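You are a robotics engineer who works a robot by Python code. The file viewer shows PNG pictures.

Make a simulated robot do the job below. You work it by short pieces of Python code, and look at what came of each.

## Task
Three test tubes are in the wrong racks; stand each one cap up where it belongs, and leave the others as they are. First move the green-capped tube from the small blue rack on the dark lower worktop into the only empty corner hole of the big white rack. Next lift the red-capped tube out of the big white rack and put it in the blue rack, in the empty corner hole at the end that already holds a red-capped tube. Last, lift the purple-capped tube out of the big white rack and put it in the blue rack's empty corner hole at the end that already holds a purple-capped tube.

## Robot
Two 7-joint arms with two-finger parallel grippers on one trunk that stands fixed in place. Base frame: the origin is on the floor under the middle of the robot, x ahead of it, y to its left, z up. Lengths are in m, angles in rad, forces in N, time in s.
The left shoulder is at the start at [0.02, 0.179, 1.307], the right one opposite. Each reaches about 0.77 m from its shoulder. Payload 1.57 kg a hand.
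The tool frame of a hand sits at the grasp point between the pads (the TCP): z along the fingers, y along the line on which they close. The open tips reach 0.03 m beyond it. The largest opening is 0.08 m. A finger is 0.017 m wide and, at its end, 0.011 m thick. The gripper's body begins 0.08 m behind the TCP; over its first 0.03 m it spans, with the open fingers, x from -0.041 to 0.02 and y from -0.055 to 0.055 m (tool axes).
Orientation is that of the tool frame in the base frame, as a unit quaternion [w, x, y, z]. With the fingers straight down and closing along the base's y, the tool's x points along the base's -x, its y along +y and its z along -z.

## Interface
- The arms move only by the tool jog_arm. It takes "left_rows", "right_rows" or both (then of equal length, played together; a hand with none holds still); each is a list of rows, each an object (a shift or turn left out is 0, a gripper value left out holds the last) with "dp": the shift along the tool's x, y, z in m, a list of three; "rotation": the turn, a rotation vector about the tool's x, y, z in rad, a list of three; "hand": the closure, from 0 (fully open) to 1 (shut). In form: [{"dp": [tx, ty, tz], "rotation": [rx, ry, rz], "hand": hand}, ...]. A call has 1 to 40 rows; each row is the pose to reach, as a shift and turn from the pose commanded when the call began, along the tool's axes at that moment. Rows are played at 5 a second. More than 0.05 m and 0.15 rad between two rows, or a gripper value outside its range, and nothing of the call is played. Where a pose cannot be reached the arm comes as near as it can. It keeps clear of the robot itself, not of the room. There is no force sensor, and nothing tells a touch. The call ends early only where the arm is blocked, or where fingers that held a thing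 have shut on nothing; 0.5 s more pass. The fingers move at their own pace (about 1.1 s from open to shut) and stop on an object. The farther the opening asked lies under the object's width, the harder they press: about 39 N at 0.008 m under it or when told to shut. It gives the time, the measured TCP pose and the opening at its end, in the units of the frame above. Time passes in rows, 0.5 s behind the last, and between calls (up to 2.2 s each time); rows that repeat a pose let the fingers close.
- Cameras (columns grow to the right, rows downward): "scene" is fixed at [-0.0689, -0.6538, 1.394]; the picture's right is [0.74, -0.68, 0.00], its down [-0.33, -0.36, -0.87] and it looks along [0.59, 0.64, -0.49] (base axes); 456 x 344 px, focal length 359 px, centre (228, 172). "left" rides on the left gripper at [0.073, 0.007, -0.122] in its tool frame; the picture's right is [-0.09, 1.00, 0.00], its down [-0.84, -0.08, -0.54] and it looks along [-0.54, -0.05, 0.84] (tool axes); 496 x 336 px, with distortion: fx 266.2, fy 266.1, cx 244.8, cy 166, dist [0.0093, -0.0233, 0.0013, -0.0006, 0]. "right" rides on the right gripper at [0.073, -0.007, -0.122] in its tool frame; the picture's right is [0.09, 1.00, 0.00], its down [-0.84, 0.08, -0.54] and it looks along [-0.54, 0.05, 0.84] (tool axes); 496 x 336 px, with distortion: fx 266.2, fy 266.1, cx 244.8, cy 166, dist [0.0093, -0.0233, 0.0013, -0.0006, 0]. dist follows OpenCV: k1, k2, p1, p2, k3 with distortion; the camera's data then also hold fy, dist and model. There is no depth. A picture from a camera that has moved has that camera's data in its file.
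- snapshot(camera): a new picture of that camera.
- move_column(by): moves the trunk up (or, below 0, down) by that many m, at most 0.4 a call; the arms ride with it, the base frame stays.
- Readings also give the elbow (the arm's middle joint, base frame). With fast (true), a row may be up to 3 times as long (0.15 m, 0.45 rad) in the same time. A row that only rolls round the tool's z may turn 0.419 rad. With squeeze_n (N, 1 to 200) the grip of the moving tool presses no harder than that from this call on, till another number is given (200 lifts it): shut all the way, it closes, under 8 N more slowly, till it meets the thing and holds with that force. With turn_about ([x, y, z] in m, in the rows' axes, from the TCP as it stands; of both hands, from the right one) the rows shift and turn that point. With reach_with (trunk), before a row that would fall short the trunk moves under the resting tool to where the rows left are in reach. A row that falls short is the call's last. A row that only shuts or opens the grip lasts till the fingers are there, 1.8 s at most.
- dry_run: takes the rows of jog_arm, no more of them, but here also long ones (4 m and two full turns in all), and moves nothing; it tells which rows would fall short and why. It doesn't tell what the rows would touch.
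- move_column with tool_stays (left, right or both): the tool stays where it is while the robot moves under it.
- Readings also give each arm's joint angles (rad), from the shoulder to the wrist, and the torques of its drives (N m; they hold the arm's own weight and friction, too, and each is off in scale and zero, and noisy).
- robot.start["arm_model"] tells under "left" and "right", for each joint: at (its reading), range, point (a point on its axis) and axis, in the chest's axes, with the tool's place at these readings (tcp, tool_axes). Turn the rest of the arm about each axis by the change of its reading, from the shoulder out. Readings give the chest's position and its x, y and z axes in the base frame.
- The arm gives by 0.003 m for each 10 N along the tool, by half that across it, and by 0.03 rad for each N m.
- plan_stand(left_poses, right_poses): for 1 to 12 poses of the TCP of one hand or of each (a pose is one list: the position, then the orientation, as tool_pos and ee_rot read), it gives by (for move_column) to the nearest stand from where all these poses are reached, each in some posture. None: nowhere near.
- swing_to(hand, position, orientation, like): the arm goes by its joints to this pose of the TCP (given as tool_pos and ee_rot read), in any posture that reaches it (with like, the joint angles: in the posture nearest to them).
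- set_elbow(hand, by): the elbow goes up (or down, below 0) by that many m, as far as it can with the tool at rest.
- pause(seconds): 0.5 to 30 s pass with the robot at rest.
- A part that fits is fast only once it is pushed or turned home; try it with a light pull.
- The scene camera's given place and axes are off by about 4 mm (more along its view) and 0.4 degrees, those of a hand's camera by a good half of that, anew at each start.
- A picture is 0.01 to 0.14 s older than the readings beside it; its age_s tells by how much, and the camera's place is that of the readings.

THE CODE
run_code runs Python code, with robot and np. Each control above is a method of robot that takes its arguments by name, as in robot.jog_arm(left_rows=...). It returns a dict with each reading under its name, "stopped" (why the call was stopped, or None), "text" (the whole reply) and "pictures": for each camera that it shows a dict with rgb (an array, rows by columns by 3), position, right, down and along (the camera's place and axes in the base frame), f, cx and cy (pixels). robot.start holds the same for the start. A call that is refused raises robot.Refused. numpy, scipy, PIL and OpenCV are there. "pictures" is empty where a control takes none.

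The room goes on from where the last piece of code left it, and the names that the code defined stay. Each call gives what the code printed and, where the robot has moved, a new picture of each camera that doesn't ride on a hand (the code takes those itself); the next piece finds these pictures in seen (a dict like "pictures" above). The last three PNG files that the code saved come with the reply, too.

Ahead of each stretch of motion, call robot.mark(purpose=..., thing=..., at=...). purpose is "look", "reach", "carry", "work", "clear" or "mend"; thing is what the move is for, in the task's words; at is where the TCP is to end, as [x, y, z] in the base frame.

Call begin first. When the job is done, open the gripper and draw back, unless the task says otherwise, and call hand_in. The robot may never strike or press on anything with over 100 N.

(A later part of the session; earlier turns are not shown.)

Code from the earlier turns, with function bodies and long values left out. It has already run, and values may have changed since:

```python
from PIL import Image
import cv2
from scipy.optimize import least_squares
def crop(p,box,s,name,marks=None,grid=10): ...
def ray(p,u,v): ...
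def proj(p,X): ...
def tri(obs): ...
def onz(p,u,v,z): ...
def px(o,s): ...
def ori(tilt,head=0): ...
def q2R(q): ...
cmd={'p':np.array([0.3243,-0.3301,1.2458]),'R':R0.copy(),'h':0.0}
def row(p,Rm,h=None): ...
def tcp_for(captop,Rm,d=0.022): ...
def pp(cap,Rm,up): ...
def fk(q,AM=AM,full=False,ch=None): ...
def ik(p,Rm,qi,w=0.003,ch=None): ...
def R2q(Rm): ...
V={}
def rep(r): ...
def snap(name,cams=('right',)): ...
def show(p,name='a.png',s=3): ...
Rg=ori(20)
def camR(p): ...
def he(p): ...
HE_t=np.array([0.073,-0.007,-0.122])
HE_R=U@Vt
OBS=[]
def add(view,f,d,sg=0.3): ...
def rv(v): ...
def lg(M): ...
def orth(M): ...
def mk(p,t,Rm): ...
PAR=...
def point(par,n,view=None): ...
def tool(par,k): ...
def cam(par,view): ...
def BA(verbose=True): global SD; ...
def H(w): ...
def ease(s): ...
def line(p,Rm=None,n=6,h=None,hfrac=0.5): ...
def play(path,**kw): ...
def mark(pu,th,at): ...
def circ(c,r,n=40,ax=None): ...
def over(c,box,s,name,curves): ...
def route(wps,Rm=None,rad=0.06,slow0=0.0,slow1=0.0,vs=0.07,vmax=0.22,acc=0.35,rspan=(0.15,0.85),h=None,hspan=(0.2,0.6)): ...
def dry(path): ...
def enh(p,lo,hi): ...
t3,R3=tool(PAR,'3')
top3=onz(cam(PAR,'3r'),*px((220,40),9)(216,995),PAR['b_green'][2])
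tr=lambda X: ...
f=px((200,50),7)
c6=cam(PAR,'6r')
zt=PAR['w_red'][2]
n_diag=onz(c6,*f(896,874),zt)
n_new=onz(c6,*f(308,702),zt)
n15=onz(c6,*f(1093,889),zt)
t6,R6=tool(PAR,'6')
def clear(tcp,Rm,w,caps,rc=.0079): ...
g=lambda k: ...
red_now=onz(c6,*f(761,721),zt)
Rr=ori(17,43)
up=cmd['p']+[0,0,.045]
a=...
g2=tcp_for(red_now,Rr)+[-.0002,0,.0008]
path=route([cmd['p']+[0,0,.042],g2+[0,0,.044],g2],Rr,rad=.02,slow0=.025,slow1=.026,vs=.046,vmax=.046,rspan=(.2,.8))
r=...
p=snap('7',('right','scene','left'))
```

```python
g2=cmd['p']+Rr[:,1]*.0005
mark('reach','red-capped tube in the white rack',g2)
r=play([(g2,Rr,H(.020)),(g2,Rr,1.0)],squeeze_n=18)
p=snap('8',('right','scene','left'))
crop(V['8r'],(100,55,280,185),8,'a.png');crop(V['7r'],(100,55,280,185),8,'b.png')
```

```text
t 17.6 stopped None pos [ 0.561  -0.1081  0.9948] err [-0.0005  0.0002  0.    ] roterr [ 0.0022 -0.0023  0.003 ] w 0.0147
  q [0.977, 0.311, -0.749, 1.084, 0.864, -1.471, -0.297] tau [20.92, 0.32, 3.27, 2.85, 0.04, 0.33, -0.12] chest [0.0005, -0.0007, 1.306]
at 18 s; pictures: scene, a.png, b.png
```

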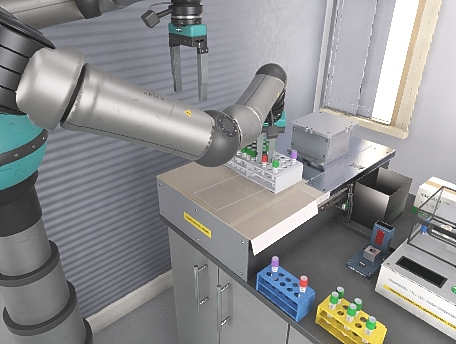

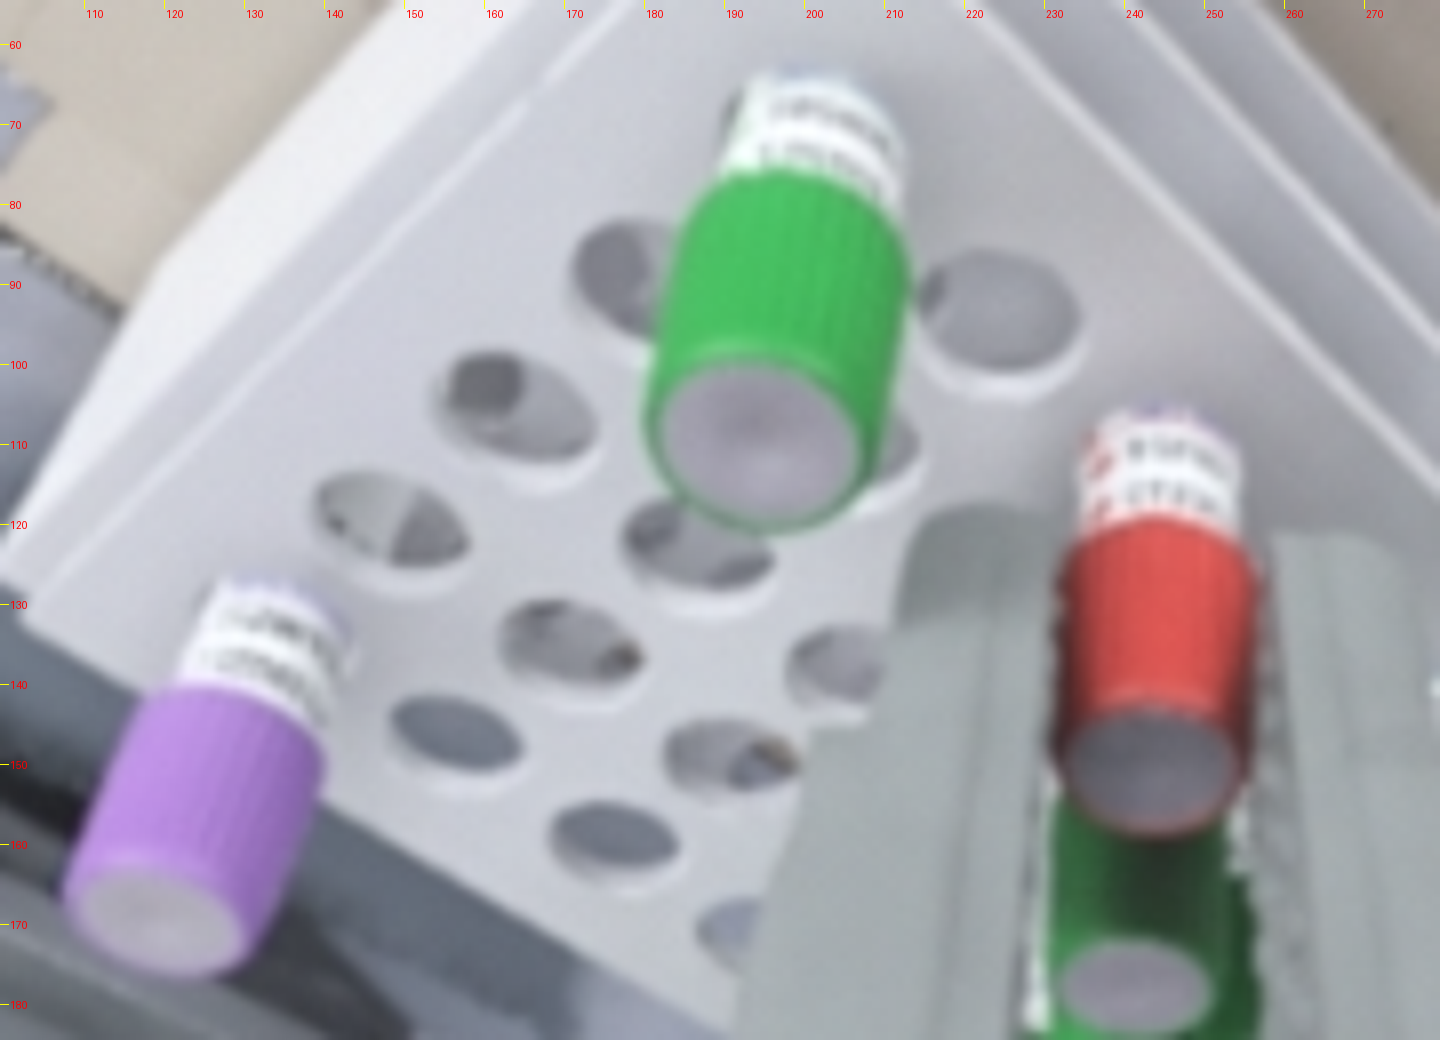

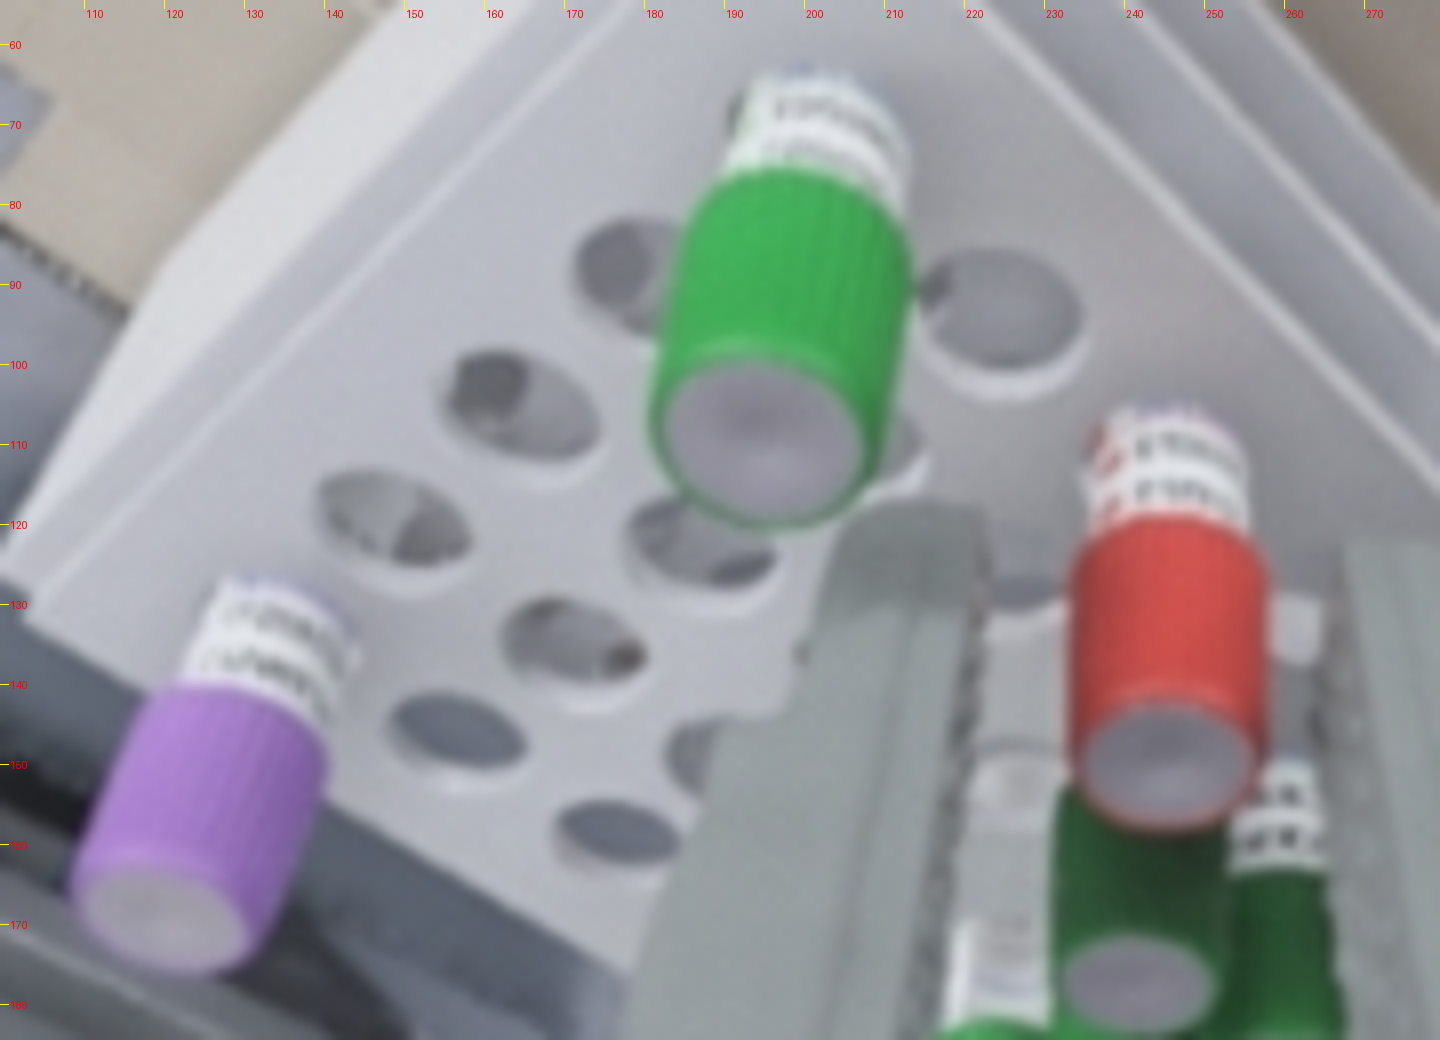

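```python
f=px((100,55),8)
add('8r',f,{'W08':(1000,325),'W29':(517,420),'W39':(390,531),'W38':(571,654),'W48':(456,743),'W47':(613,845),'W37':(732,765),'w_purple':(160,919)},.45)
BA()
t8,R8=tool(PAR,'8');c8=cam(PAR,'8r')
h8=point(PAR,'W07');top8=onz(c8,*f(1153,767),PAR['w_red'][2]);print('top-h',top8-h8,'tool-cmd',t8-cmd['p'],'in tool',R8.T@(h8-t8),R8.T@(top8-t8))
for k in ['her','B','W','w_purple']: print(k,PAR[k],SD[k])
Rr2=ori(17,0)
seat=point(PAR,'B00')-Rr2@R8.T@(h8-t8);hov=seat+[0,0,.061];print(seat)
path=route([cmd['p']+[0,0,.125],hov+[0,0,.115],hov],Rr2,slow0=.055,rad=.06,slow1=.01,rspan=(.2,.8))
caps=[n_diag,n_new,PAR['w_g05']]
for a in path:
    b=a[0]+a[1]@R8.T@(h8-t8)-[0,0,.047];print(a[0],b,[round(np.linalg.norm(b[:2]-c[:2]),3) for c in caps])
print(max(np.linalg.norm(lg(a[1]@b[1].T)) for a,b in zip(path,path[1:])))
if dry(path):
    mark('carry','red-capped tube to the blue rack corner hole at the red end',seat)
    r=play(path)
    p=snap('9',('right','scene','left'))
    crop(p,(205,30,375,165),8,'a.png');crop(V['9s'],(245,225,345,330),10,'b.png');crop(V['9l'],(0,20,120,110),10,'c.png')
```

```text
cost 52.50077020511007 n 463 144
  out ('0s', 'unit_nr', array([0.58, 1.61]), 0.8)
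  out ('1r', 'Ftip-+', array([-1.33,  0.35]), 0.6)
  out ('2r', 'Ftip+-', array([1.51, 0.28]), 0.7)
top-h [-0.0008 -0.0003  0.034 ] tool-cmd [ 0.0001 -0.0006 -0.0001] in tool [0.006  0.     0.0446] [-0.0032  0.0003  0.0118]
her [-0.0005  0.0002  0.0002 -0.0024 -0.0018 -0.0039] [0.0004 0.0002 0.0007 0.0013 0.0019 0.0017]
B [ 0.3918 -0.3651  0.8194 -0.0019  0.0184  0.0191] [0.0007 0.0004 0.0009 0.0031 0.0002 0.0001]
W [ 0.5674  0.0293  0.9503 -0.0025  0.0182  0.019 ] [0.0008 0.0011 0.001  0.0031 0.0001 0.0001]
w_purple [ 0.6398 -0.1416  0.9836] [0.0011 0.0005 0.001 ]
[ 0.3846 -0.3651  0.8638]
[ 0.5615 -0.1083  1.0024] [ 0.5668 -0.1033  0.911 ] [np.float64(0.026), np.float64(0.039), np.float64(0.037)]
[ 0.5615 -0.1083  1.0158] [ 0.5668 -0.1033  0.9244] [np.float64(0.026), np.float64(0.039), np.float64(0.037)]
[ 0.5615 -0.1083  1.0291] [ 0.5668 -0.1033  0.9377] [np.float64(0.026), np.float64(0.039), np.float64(0.037)]
[ 0.5615 -0.1083  1.0425] [ 0.5668 -0.1033  0.9511] [np.float64(0.026), np.float64(0.039), np.float64(0.037)]
[ 0.5615 -0.1083  1.0571] [ 0.5668 -0.1033  0.9658] [np.float64(0.026), np.float64(0.039), np.float64(0.037)]
[ 0.5599 -0.1106  1.0824] [ 0.5652 -0.1056  0.991 ] [np.float64(0.029), np.float64(0.037), np.float64(0.039)]
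[ 0.5452 -0.1319  1.107 ] [ 0.5507 -0.1272  1.0157] [np.float64(0.055), np.float64(0.024), np.float64(0.063)]
[ 0.5218 -0.1659  1.1018] [ 0.5276 -0.1617  1.0104] [np.float64(0.096), np.float64(0.046), np.float64(0.103)]
[ 0.4987 -0.1994  1.0914] [ 0.505  -0.1958  1.    ] [np.float64(0.137), np.float64(0.084), np.float64(0.143)]
[ 0.4756 -0.2329  1.0809] [ 0.4823 -0.2301  0.9896] [np.float64(0.178), np.float64(0.124), np.float64(0.184)]
[ 0.4526 -0.2664  1.0705] [ 0.4596 -0.2645  0.9791] [np.float64(0.219), np.float64(0.164), np.float64(0.225)]
[ 0.4295 -0.2999  1.0601] [ 0.4367 -0.2988  0.9687] [np.float64(0.26), np.float64(0.205), np.float64(0.266)]
[ 0.4068 -0.3329  1.0478] [ 0.414  -0.3324  0.9564] [np.float64(0.301), np.float64(0.246), np.float64(0.306)]
[ 0.3896 -0.3577  1.0197] [ 0.3969 -0.3577  0.9284] [np.float64(0.332), np.float64(0.276), np.float64(0.337)]
[ 0.3846 -0.3651  0.9803] [ 0.3919 -0.3651  0.8889] [np.float64(0.34), np.float64(0.285), np.float64(0.346)]
[ 0.3846 -0.3651  0.9501] [ 0.3918 -0.3651  0.8587] [np.float64(0.34), np.float64(0.285), np.float64(0.346)]
[ 0.3846 -0.3651  0.9324] [ 0.3918 -0.3651  0.841 ] [np.float64(0.34), np.float64(0.285), np.float64(0.346)]
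[ 0.3846 -0.3651  0.9248] [ 0.3918 -0.3651  0.8334] [np.float64(0.34), np.float64(0.285), np.float64(0.346)]
0.12601091206502923
every row is in reach
t 21.6 stopped None pos [ 0.3843 -0.3669  0.925 ] err [-0.0003 -0.0018  0.0002] roterr [-0.0017 -0.0004 -0.0023] w 0.0146
  q [0.073, 0.998, -0.239, 1.761, 0.894, -1.264, 0.305] tau [8.44, 6.37, 4.6, 2.04, -0.13, 0.42, -0.04] chest [0.0006, -0.0003, 1.3086]
at 22 s; pictures: scene, a.png, b.png, c.png
```

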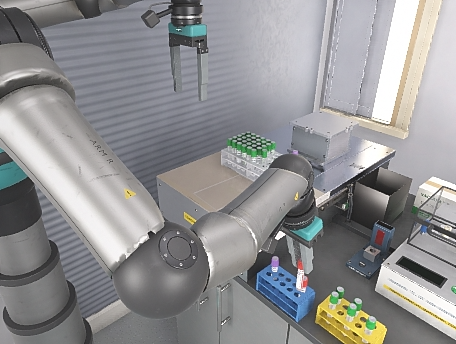

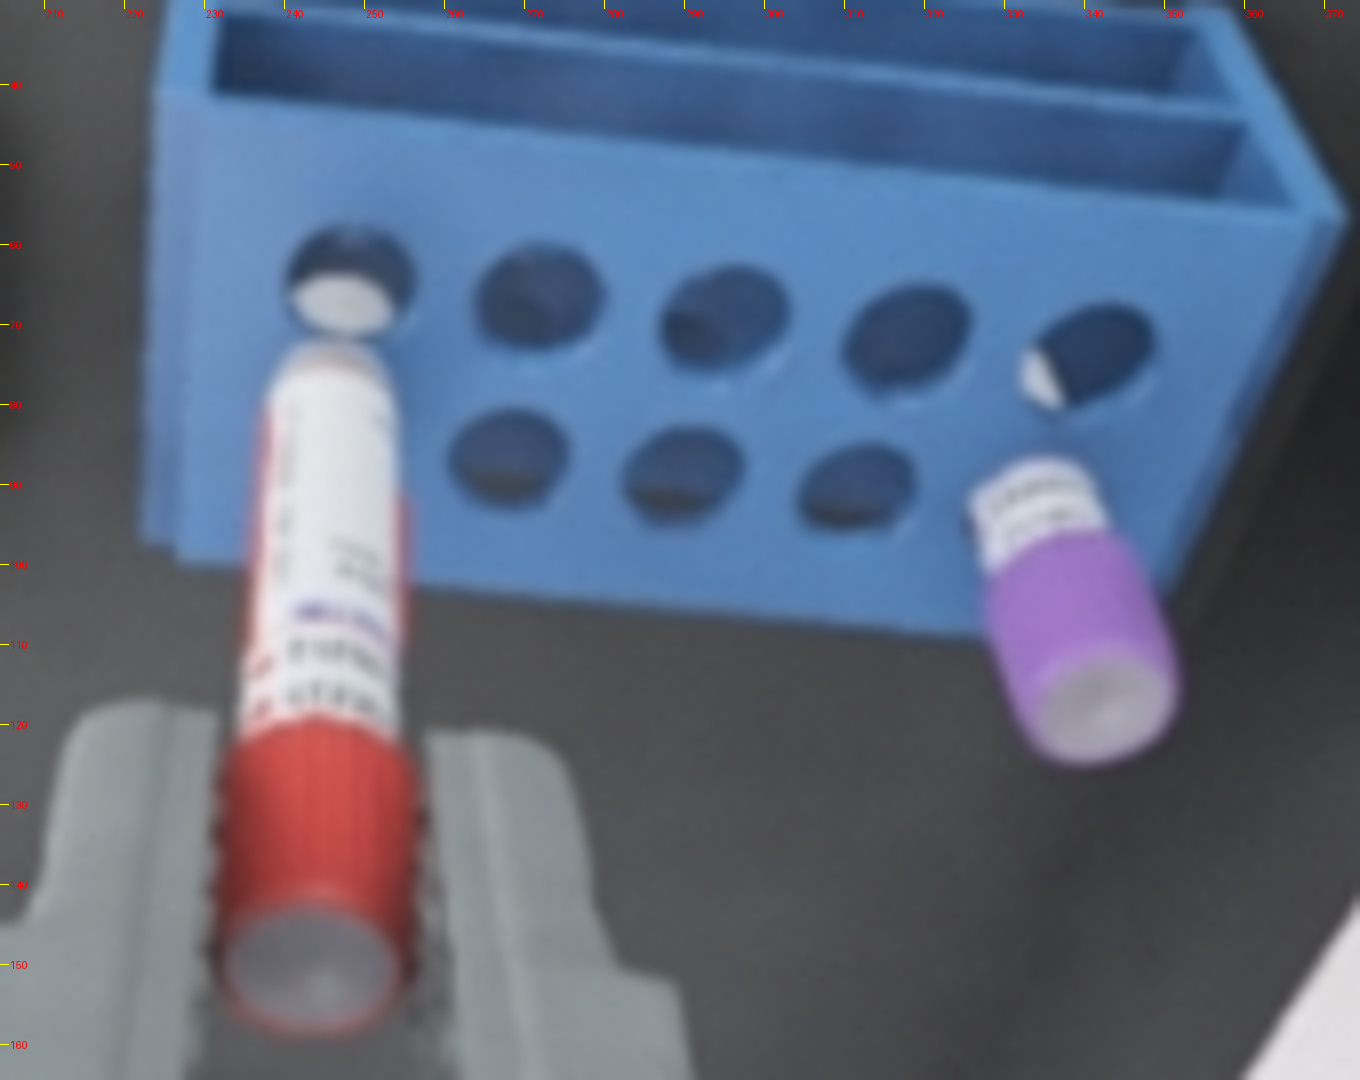

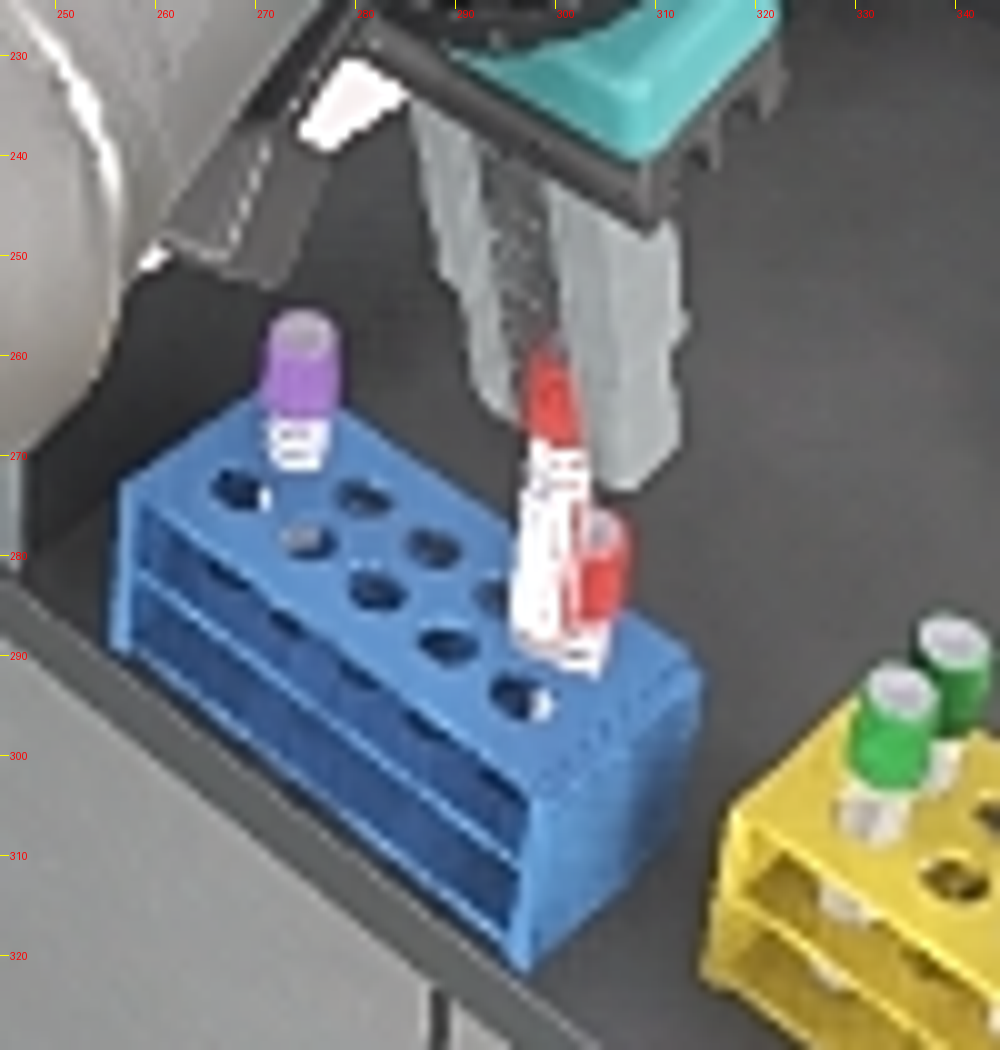

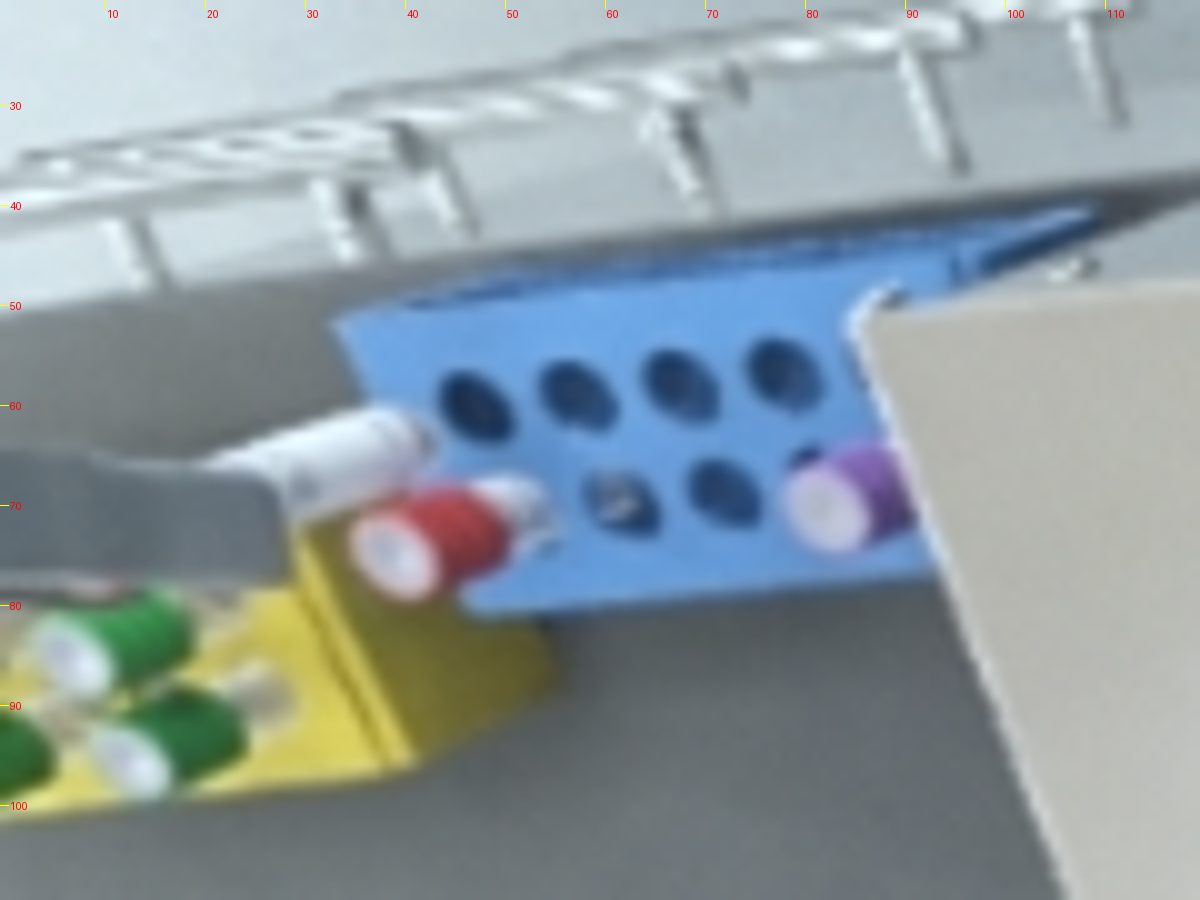

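```python
f=px((205,30),8)
add('9r',f,{'B00':(351,285),'B01':(539,303),'B02':(725,324),'B03':(907,343),'B04':(1087,361),'B11':(509,463),'B12':(684,479),'B13':(858,494),'b_purple':(1100,708)})
BA()
def tipfit(c,top,u,v,Lc=.0745,rs=.0060):
    # sphere centre of the tube's end: at Lc from the cap top, silhouette apex at pixel (u,v)
    def e(x):
        C=top+Lc*np.array([x[0],x[1],-np.sqrt(1-x@x)]);d=C-c['position'];d/=np.linalg.norm(d)
        uv=proj(c,circ(C,rs,200,d));return [proj(c,C)[0,0]-u,uv[:,1].min()-v]
    x=least_squares(e,[0.001,0.001],diff_step=1e-2).x;return top+Lc*np.array([x[0],x[1],-np.sqrt(1-x@x)])
t9,R9=tool(PAR,'9');t8,R8=tool(PAR,'8');h8=point(PAR,'W07');top8=onz(cam(PAR,'8r'),*px((100,55),8)(1153,767),PAR['w_red'][2])
tr=lambda X:t9+R9@R8.T@(X-t8)
top,mid=tr(top8),tr(h8);hole=point(PAR,'B00');c9=cam(PAR,'9r')
C=tipfit(c9,top,*f(331,340))
print('tool-cmd',t9-cmd['p'],lg(R9@Rr2.T));print(top-hole,mid-hole,C-hole)
# same fit on the green tube as a check
t4,R4=tool(PAR,'4');t3,R3=tool(PAR,'3');top3=onz(cam(PAR,'3r'),*px((220,40),9)(216,995),PAR['b_green'][2]);tp=t4+R4@R3.T@(top3-t3)
Cg=tipfit(cam(PAR,'4r'),tp,*px((220,40),9)(240,252));print('green',tp-point(PAR,'W09'),Cg-point(PAR,'W09'),t3+R3@R4.T@(Cg-t4)-point(PAR,'B02'))
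cv=[circ(hole,.0069),circ(top,.0063),circ(mid,.0062),circ(C,.006),np.array([top,C]),circ(point(PAR,'B01'),.0069)]
over(c9,(215,40,285,165),9,'a.png',cv)
over(cam(PAR,'9s'),(275,250,320,305),20,'b.png',cv)
over(cam(PAR,'9l'),(10,45,70,85),20,'c.png',cv)
print(clear(hole-Rr2@R8.T@(h8-t8),Rr2,.015,[PAR['b_red']]),PAR['b_red']-hole)
```

```text
cost 57.2004970488477 n 499 150
  out ('1r', 'Ftip-+', array([-1.35,  0.35]), 0.6)
  out ('2r', 'Ftip+-', array([1.51, 0.29]), 0.7)
tool-cmd [ 0.0003 -0.0016  0.    ] [-0.0011 -0.0012 -0.0022]
[-0.0004 -0.0012  0.0951] [ 0.0004 -0.0016  0.0611] [ 0.001  -0.0015  0.0206]
green [ 0.0007 -0.0003  0.0946] [ 0.0022 -0.0008  0.0201] [ 0.0009 -0.0002 -0.0401]
[2.4533] [0.017  0.0002 0.0352]
at 22 s; pictures: a.png, b.png, c.png
```

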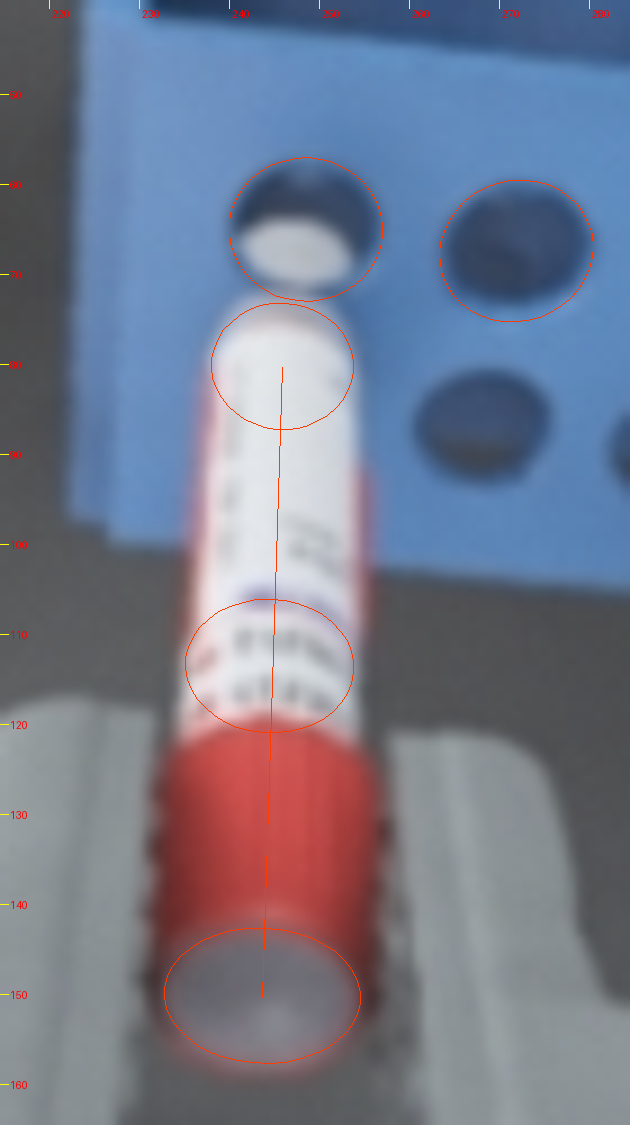

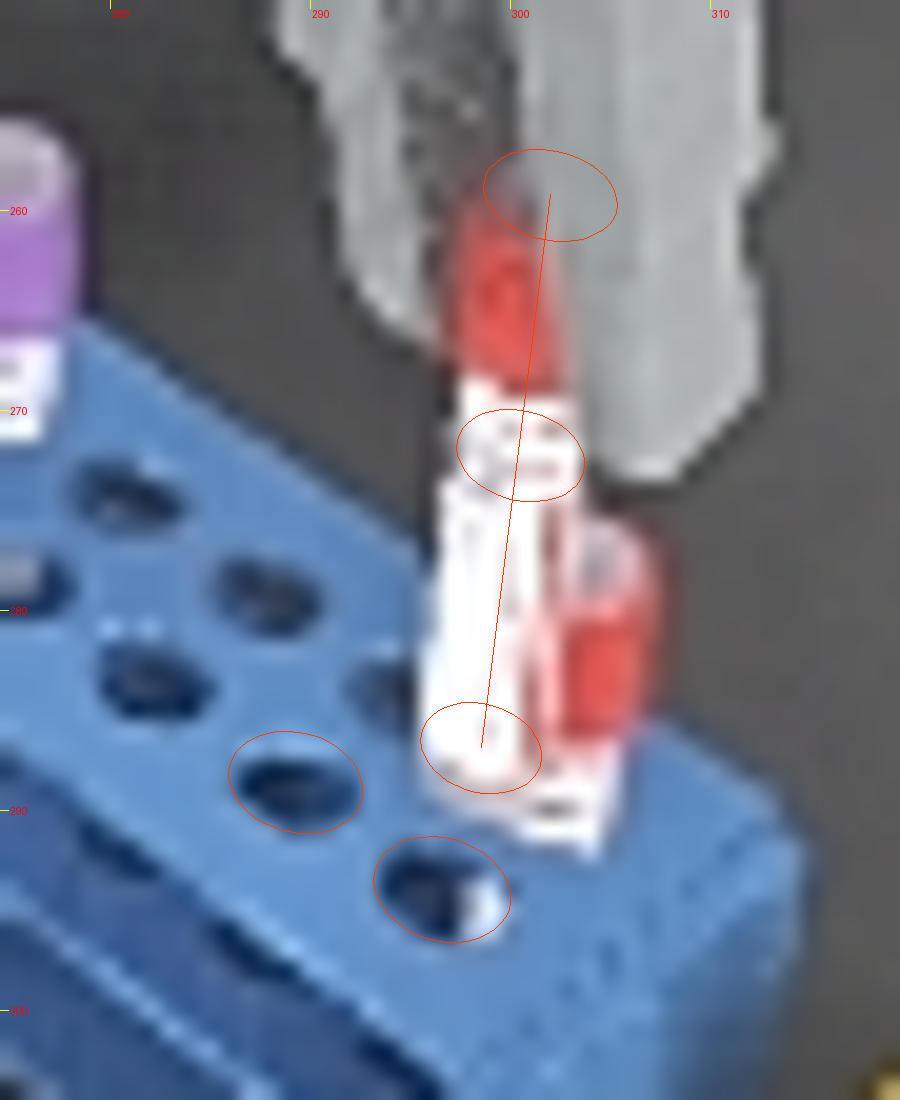

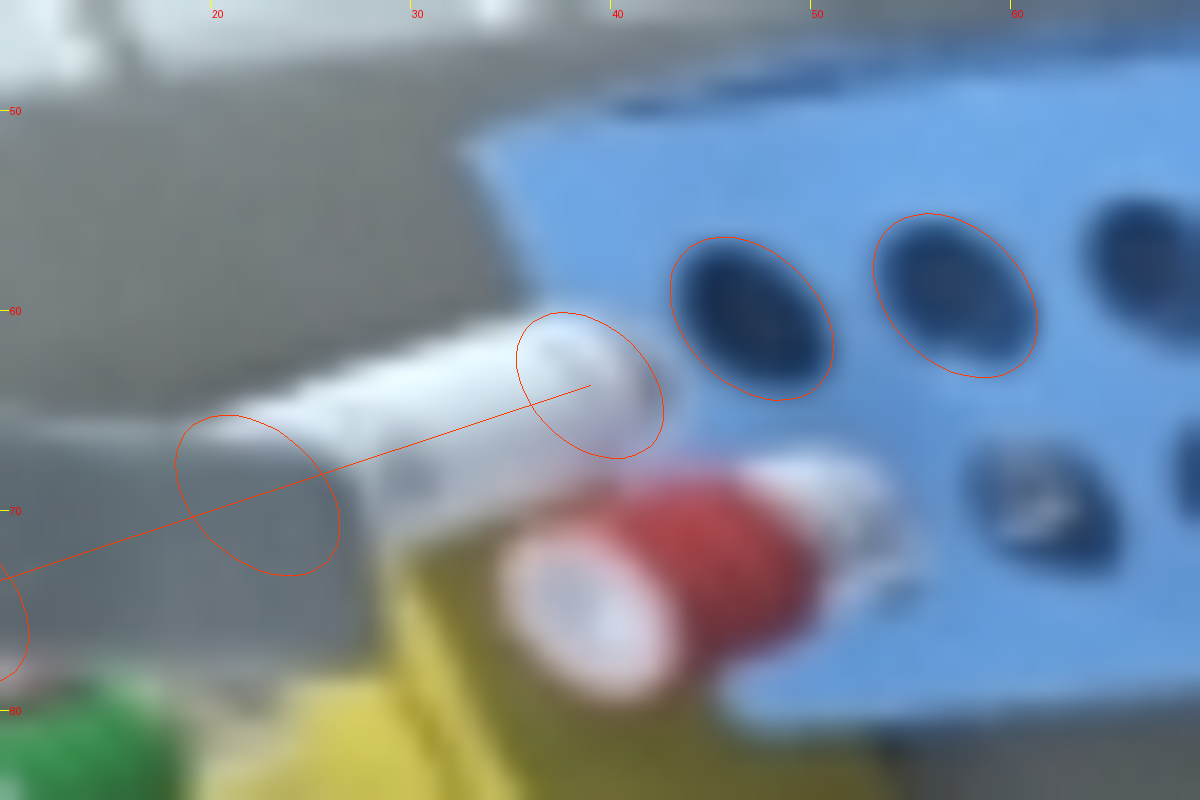

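```python
p0=cmd['p'].copy();c_=np.array([-.0003,.0012,0])
seat=p0+c_+[0,0,-.0595]
mark('carry','red-capped tube into the blue rack corner hole at the red end',seat)
r=play([(p0+c_+[0,0,-z],Rr2,None) for z in [.004,.010,.016,.022,.029,.036,.043,.050,.056,.0595]])
p=snap('a',('right','scene','left'))
crop(p,(195,50,395,190),7,'a.png');crop(V['as'],(245,225,345,330),10,'b.png')
```

```text
t 24.0 stopped None pos [ 0.3835 -0.3644  0.865 ] err [-0.0008 -0.0005 -0.0003] roterr [ 0.0003 -0.0004 -0.002 ] w 0.0146
  q [0.073, 0.897, -0.311, 1.613, 0.808, -1.14, 0.251] tau [9.91, 6.17, 4.34, 2.39, -0.09, 0.28, -0.02] chest [0.0006, -0.0003, 1.3086]
at 24 s; pictures: scene, a.png, b.png
```

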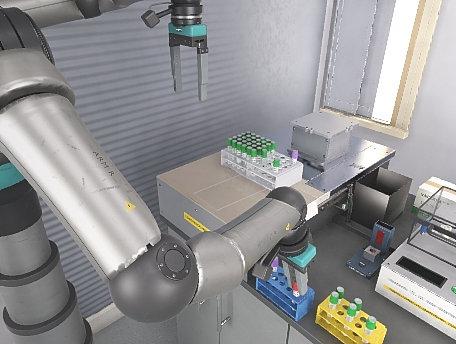

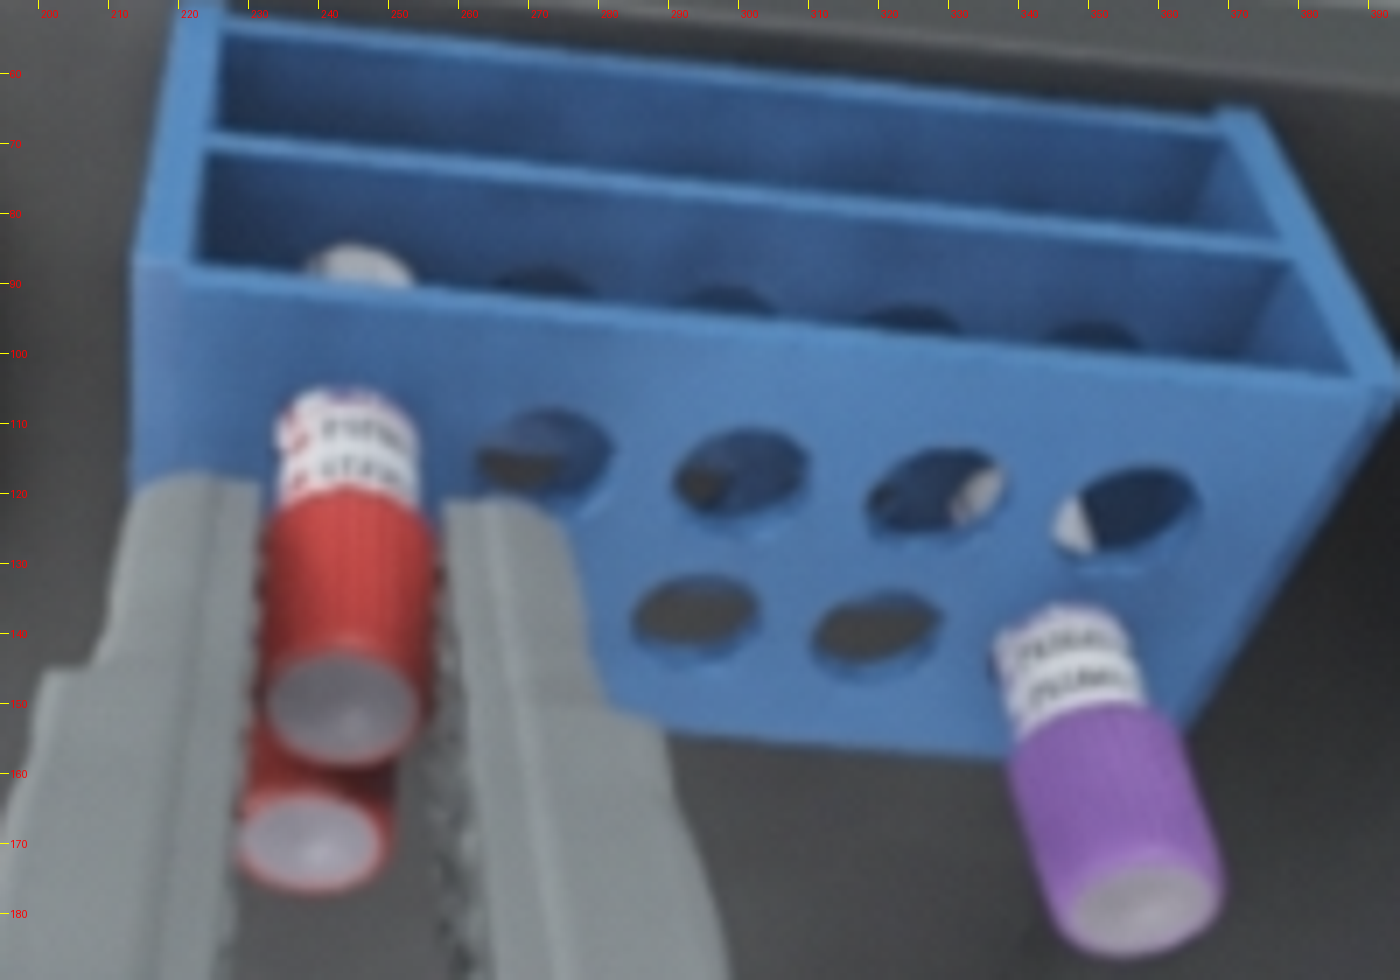

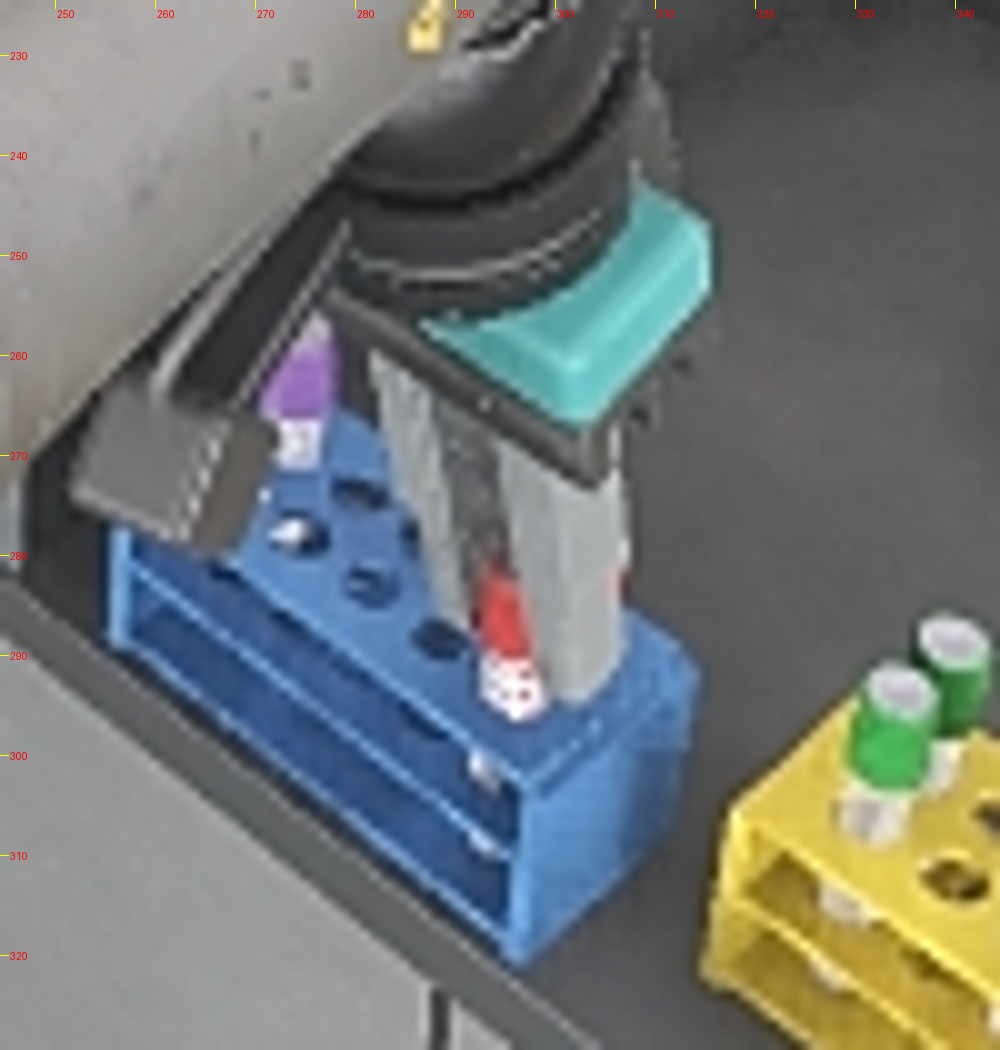

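```python
f=px((195,50),7)
def camavg(k):
    p=V[k+'r'];r=p['read'];Ra=orth(q2R(r['right_ee_rot'])+orth(camR(p))@HE_R.T)
    t=(np.array(r['right_tool_pos'])+p['position']-Ra@HE_t)/2;h=PAR['her']
    return t,Ra,mk(p,t+Ra@(HE_t+h[:3]),Ra@rv(h[3:])@HE_R)
ta,Ra,ca=camavg('a');print('tool-cmd',ta-cmd['p'])
for n,xy in {'B01':(544,462),'B02':(740,483),'B03':(936,502),'B04':(1127,520),'B12':(695,621),'B13':(876,637)}.items():
    print(n,onz(ca,*f(*xy),PAR['B'][2])-point(PAR,n))
print('top',ta+Ra@R8.T@(top8-t8),'nbr',onz(ca,*f(312,843),PAR['b_red'][2]),PAR['b_red'],PAR['b_green'])
for k in '1234589': print(k,camavg(k)[0]-tool(PAR,k)[0],tool(PAR,k)[0]-V[k+'r']['cmd']['p'])
print(PAR['w_purple'],point(PAR,'W49'))
Rp=ori(26)
ctr=np.r_[(PAR['w_purple'][:2]+point(PAR,'W49')[:2])/2,PAR['w_purple'][2]]
g3=tcp_for(ctr,Rp)+[-.0018,0,.0005]
print(clear(g3-ctr+[0,0,0],Rp,.0148,[np.array([.0172,0,0])]))
path=route([cmd['p']+[0,0,.13],g3+[0,0,.065],g3],Rp,slow0=.025,rad=.06,slow1=.028,vs=.06,h=H(.032))
print(np.array([a[0] for a in path]))
dry(path+[(g3+[0,0,.12],Rp,None)])
print(ik(g3,Rp,np.array([.9,.3,-.7,1.2,.6,-1.5,.5])))
```

```text
tool-cmd [-0.0009  0.     -0.0001]
B01 [-0.0005  0.0009  0.    ]
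B02 [-0.0001  0.001   0.    ]
B03 [0.     0.0013 0.    ]
B04 [0.0001 0.0013 0.    ]
B12 [0.    0.001 0.   ]
B13 [0.0001 0.0011 0.    ]
top [ 0.3899 -0.3635  0.8548] nbr [ 0.4084 -0.3648  0.8545] [ 0.4087 -0.3649  0.8545] [ 0.3915 -0.3277  0.8537]
1 [-0.0001 -0.001  -0.0001] [-0.     -0.     -0.0002]
2 [ 0.0003  0.0007 -0.0001] [ 0.0006 -0.0008 -0.0011]
3 [ 0.0004 -0.      0.0003] [-0.     -0.0001  0.0001]
4 [ 0.0006 -0.0003 -0.0001] [ 0.0006  0.0007 -0.0014]
5 [0.0002 0.0002 0.0002] [ 0.0002  0.0002 -0.0004]
8 [-0.0007  0.0009 -0.0004] [ 0.0001 -0.0006 -0.0002]
9 [-0.0003 -0.0007 -0.0004] [ 0.0003 -0.0016  0.    ]
[ 0.6398 -0.1416  0.9835] [ 0.6397 -0.1422  0.9502]
[2.8905]
[[ 0.3843 -0.3639  0.873 ]
 [ 0.3843 -0.3639  0.8848]
 [ 0.3843 -0.3639  0.8986]
 [ 0.3843 -0.3639  0.9245]
 [ 0.3872 -0.3612  0.9632]
 [ 0.4068 -0.3434  0.9963]
 [ 0.4372 -0.3158  1.009 ]
 [ 0.4686 -0.2872  1.0172]
 [ 0.5001 -0.2586  1.0254]
 [ 0.5315 -0.23    1.0336]
 [ 0.563  -0.2014  1.0418]
 [ 0.5945 -0.1727  1.0494]
 [ 0.6204 -0.1491  1.0446]
 [ 0.6282 -0.142   1.0257]
 [ 0.6283 -0.1419  1.0134]
 [ 0.6283 -0.1419  1.0015]
 [ 0.6283 -0.1419  0.9938]]
every row is in reach
(array([ 1.0272,  0.2108, -0.7255,  0.8649,  0.5438, -1.2526,  0.3864]), np.float64(5.826529642713602e-05))
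at 24 s; pictures: scene
```

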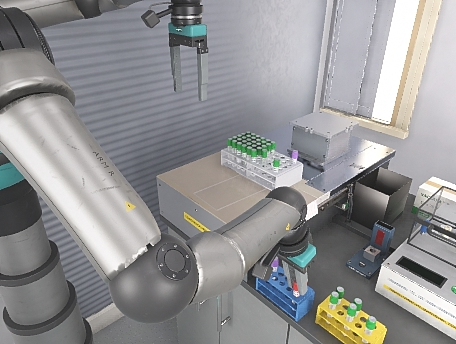

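```python
mark('clear','red-capped tube, seated in the blue rack',cmd['p'])
r=play([(cmd['p'],Rr2,H(.027))])
path=route([cmd['p']+[0,0,.13],g3+[0,0,.07],g3],Rp,slow0=.025,rad=.06,slow1=.032,vs=.06,h=H(.032))
if r['right_gripper_width']>0.023:
    mark('reach','purple-capped tube in the white rack',g3)
    r=play(path)
p=snap('b',('right','scene','left'))
crop(p,(160,10,380,190),6,'a.png');crop(V['bs'],(220,100,330,200),10,'b.png');crop(V['bs'],(245,245,345,330),10,'c.png')
```

```text
t 24.5 stopped None pos [ 0.3835 -0.3643  0.865 ] err [-0.0008 -0.0004 -0.0003] roterr [ 0.0003 -0.0004 -0.002 ] w 0.0265
  q [0.073, 0.895, -0.311, 1.613, 0.808, -1.14, 0.251] tau [9.46, 6.24, 4.28, 2.45, -0.04, 0.34, -0.1] chest [0.0006, -0.0003, 1.3086]
t 28.4 stopped None pos [ 0.6292 -0.1434  0.9938] err [ 0.0009 -0.0015 -0.    ] roterr [-0.0054  0.0041 -0.0033] w 0.0328
  q [1.016, 0.192, -0.679, 0.857, 0.501, -1.264, 0.37] tau [21.66, 0.18, 2.34, 3.55, -0.17, 0.51, -0.11] chest [0.0007, -0.0002, 1.3086]
at 28 s; pictures: scene, a.png, b.png, c.png
```

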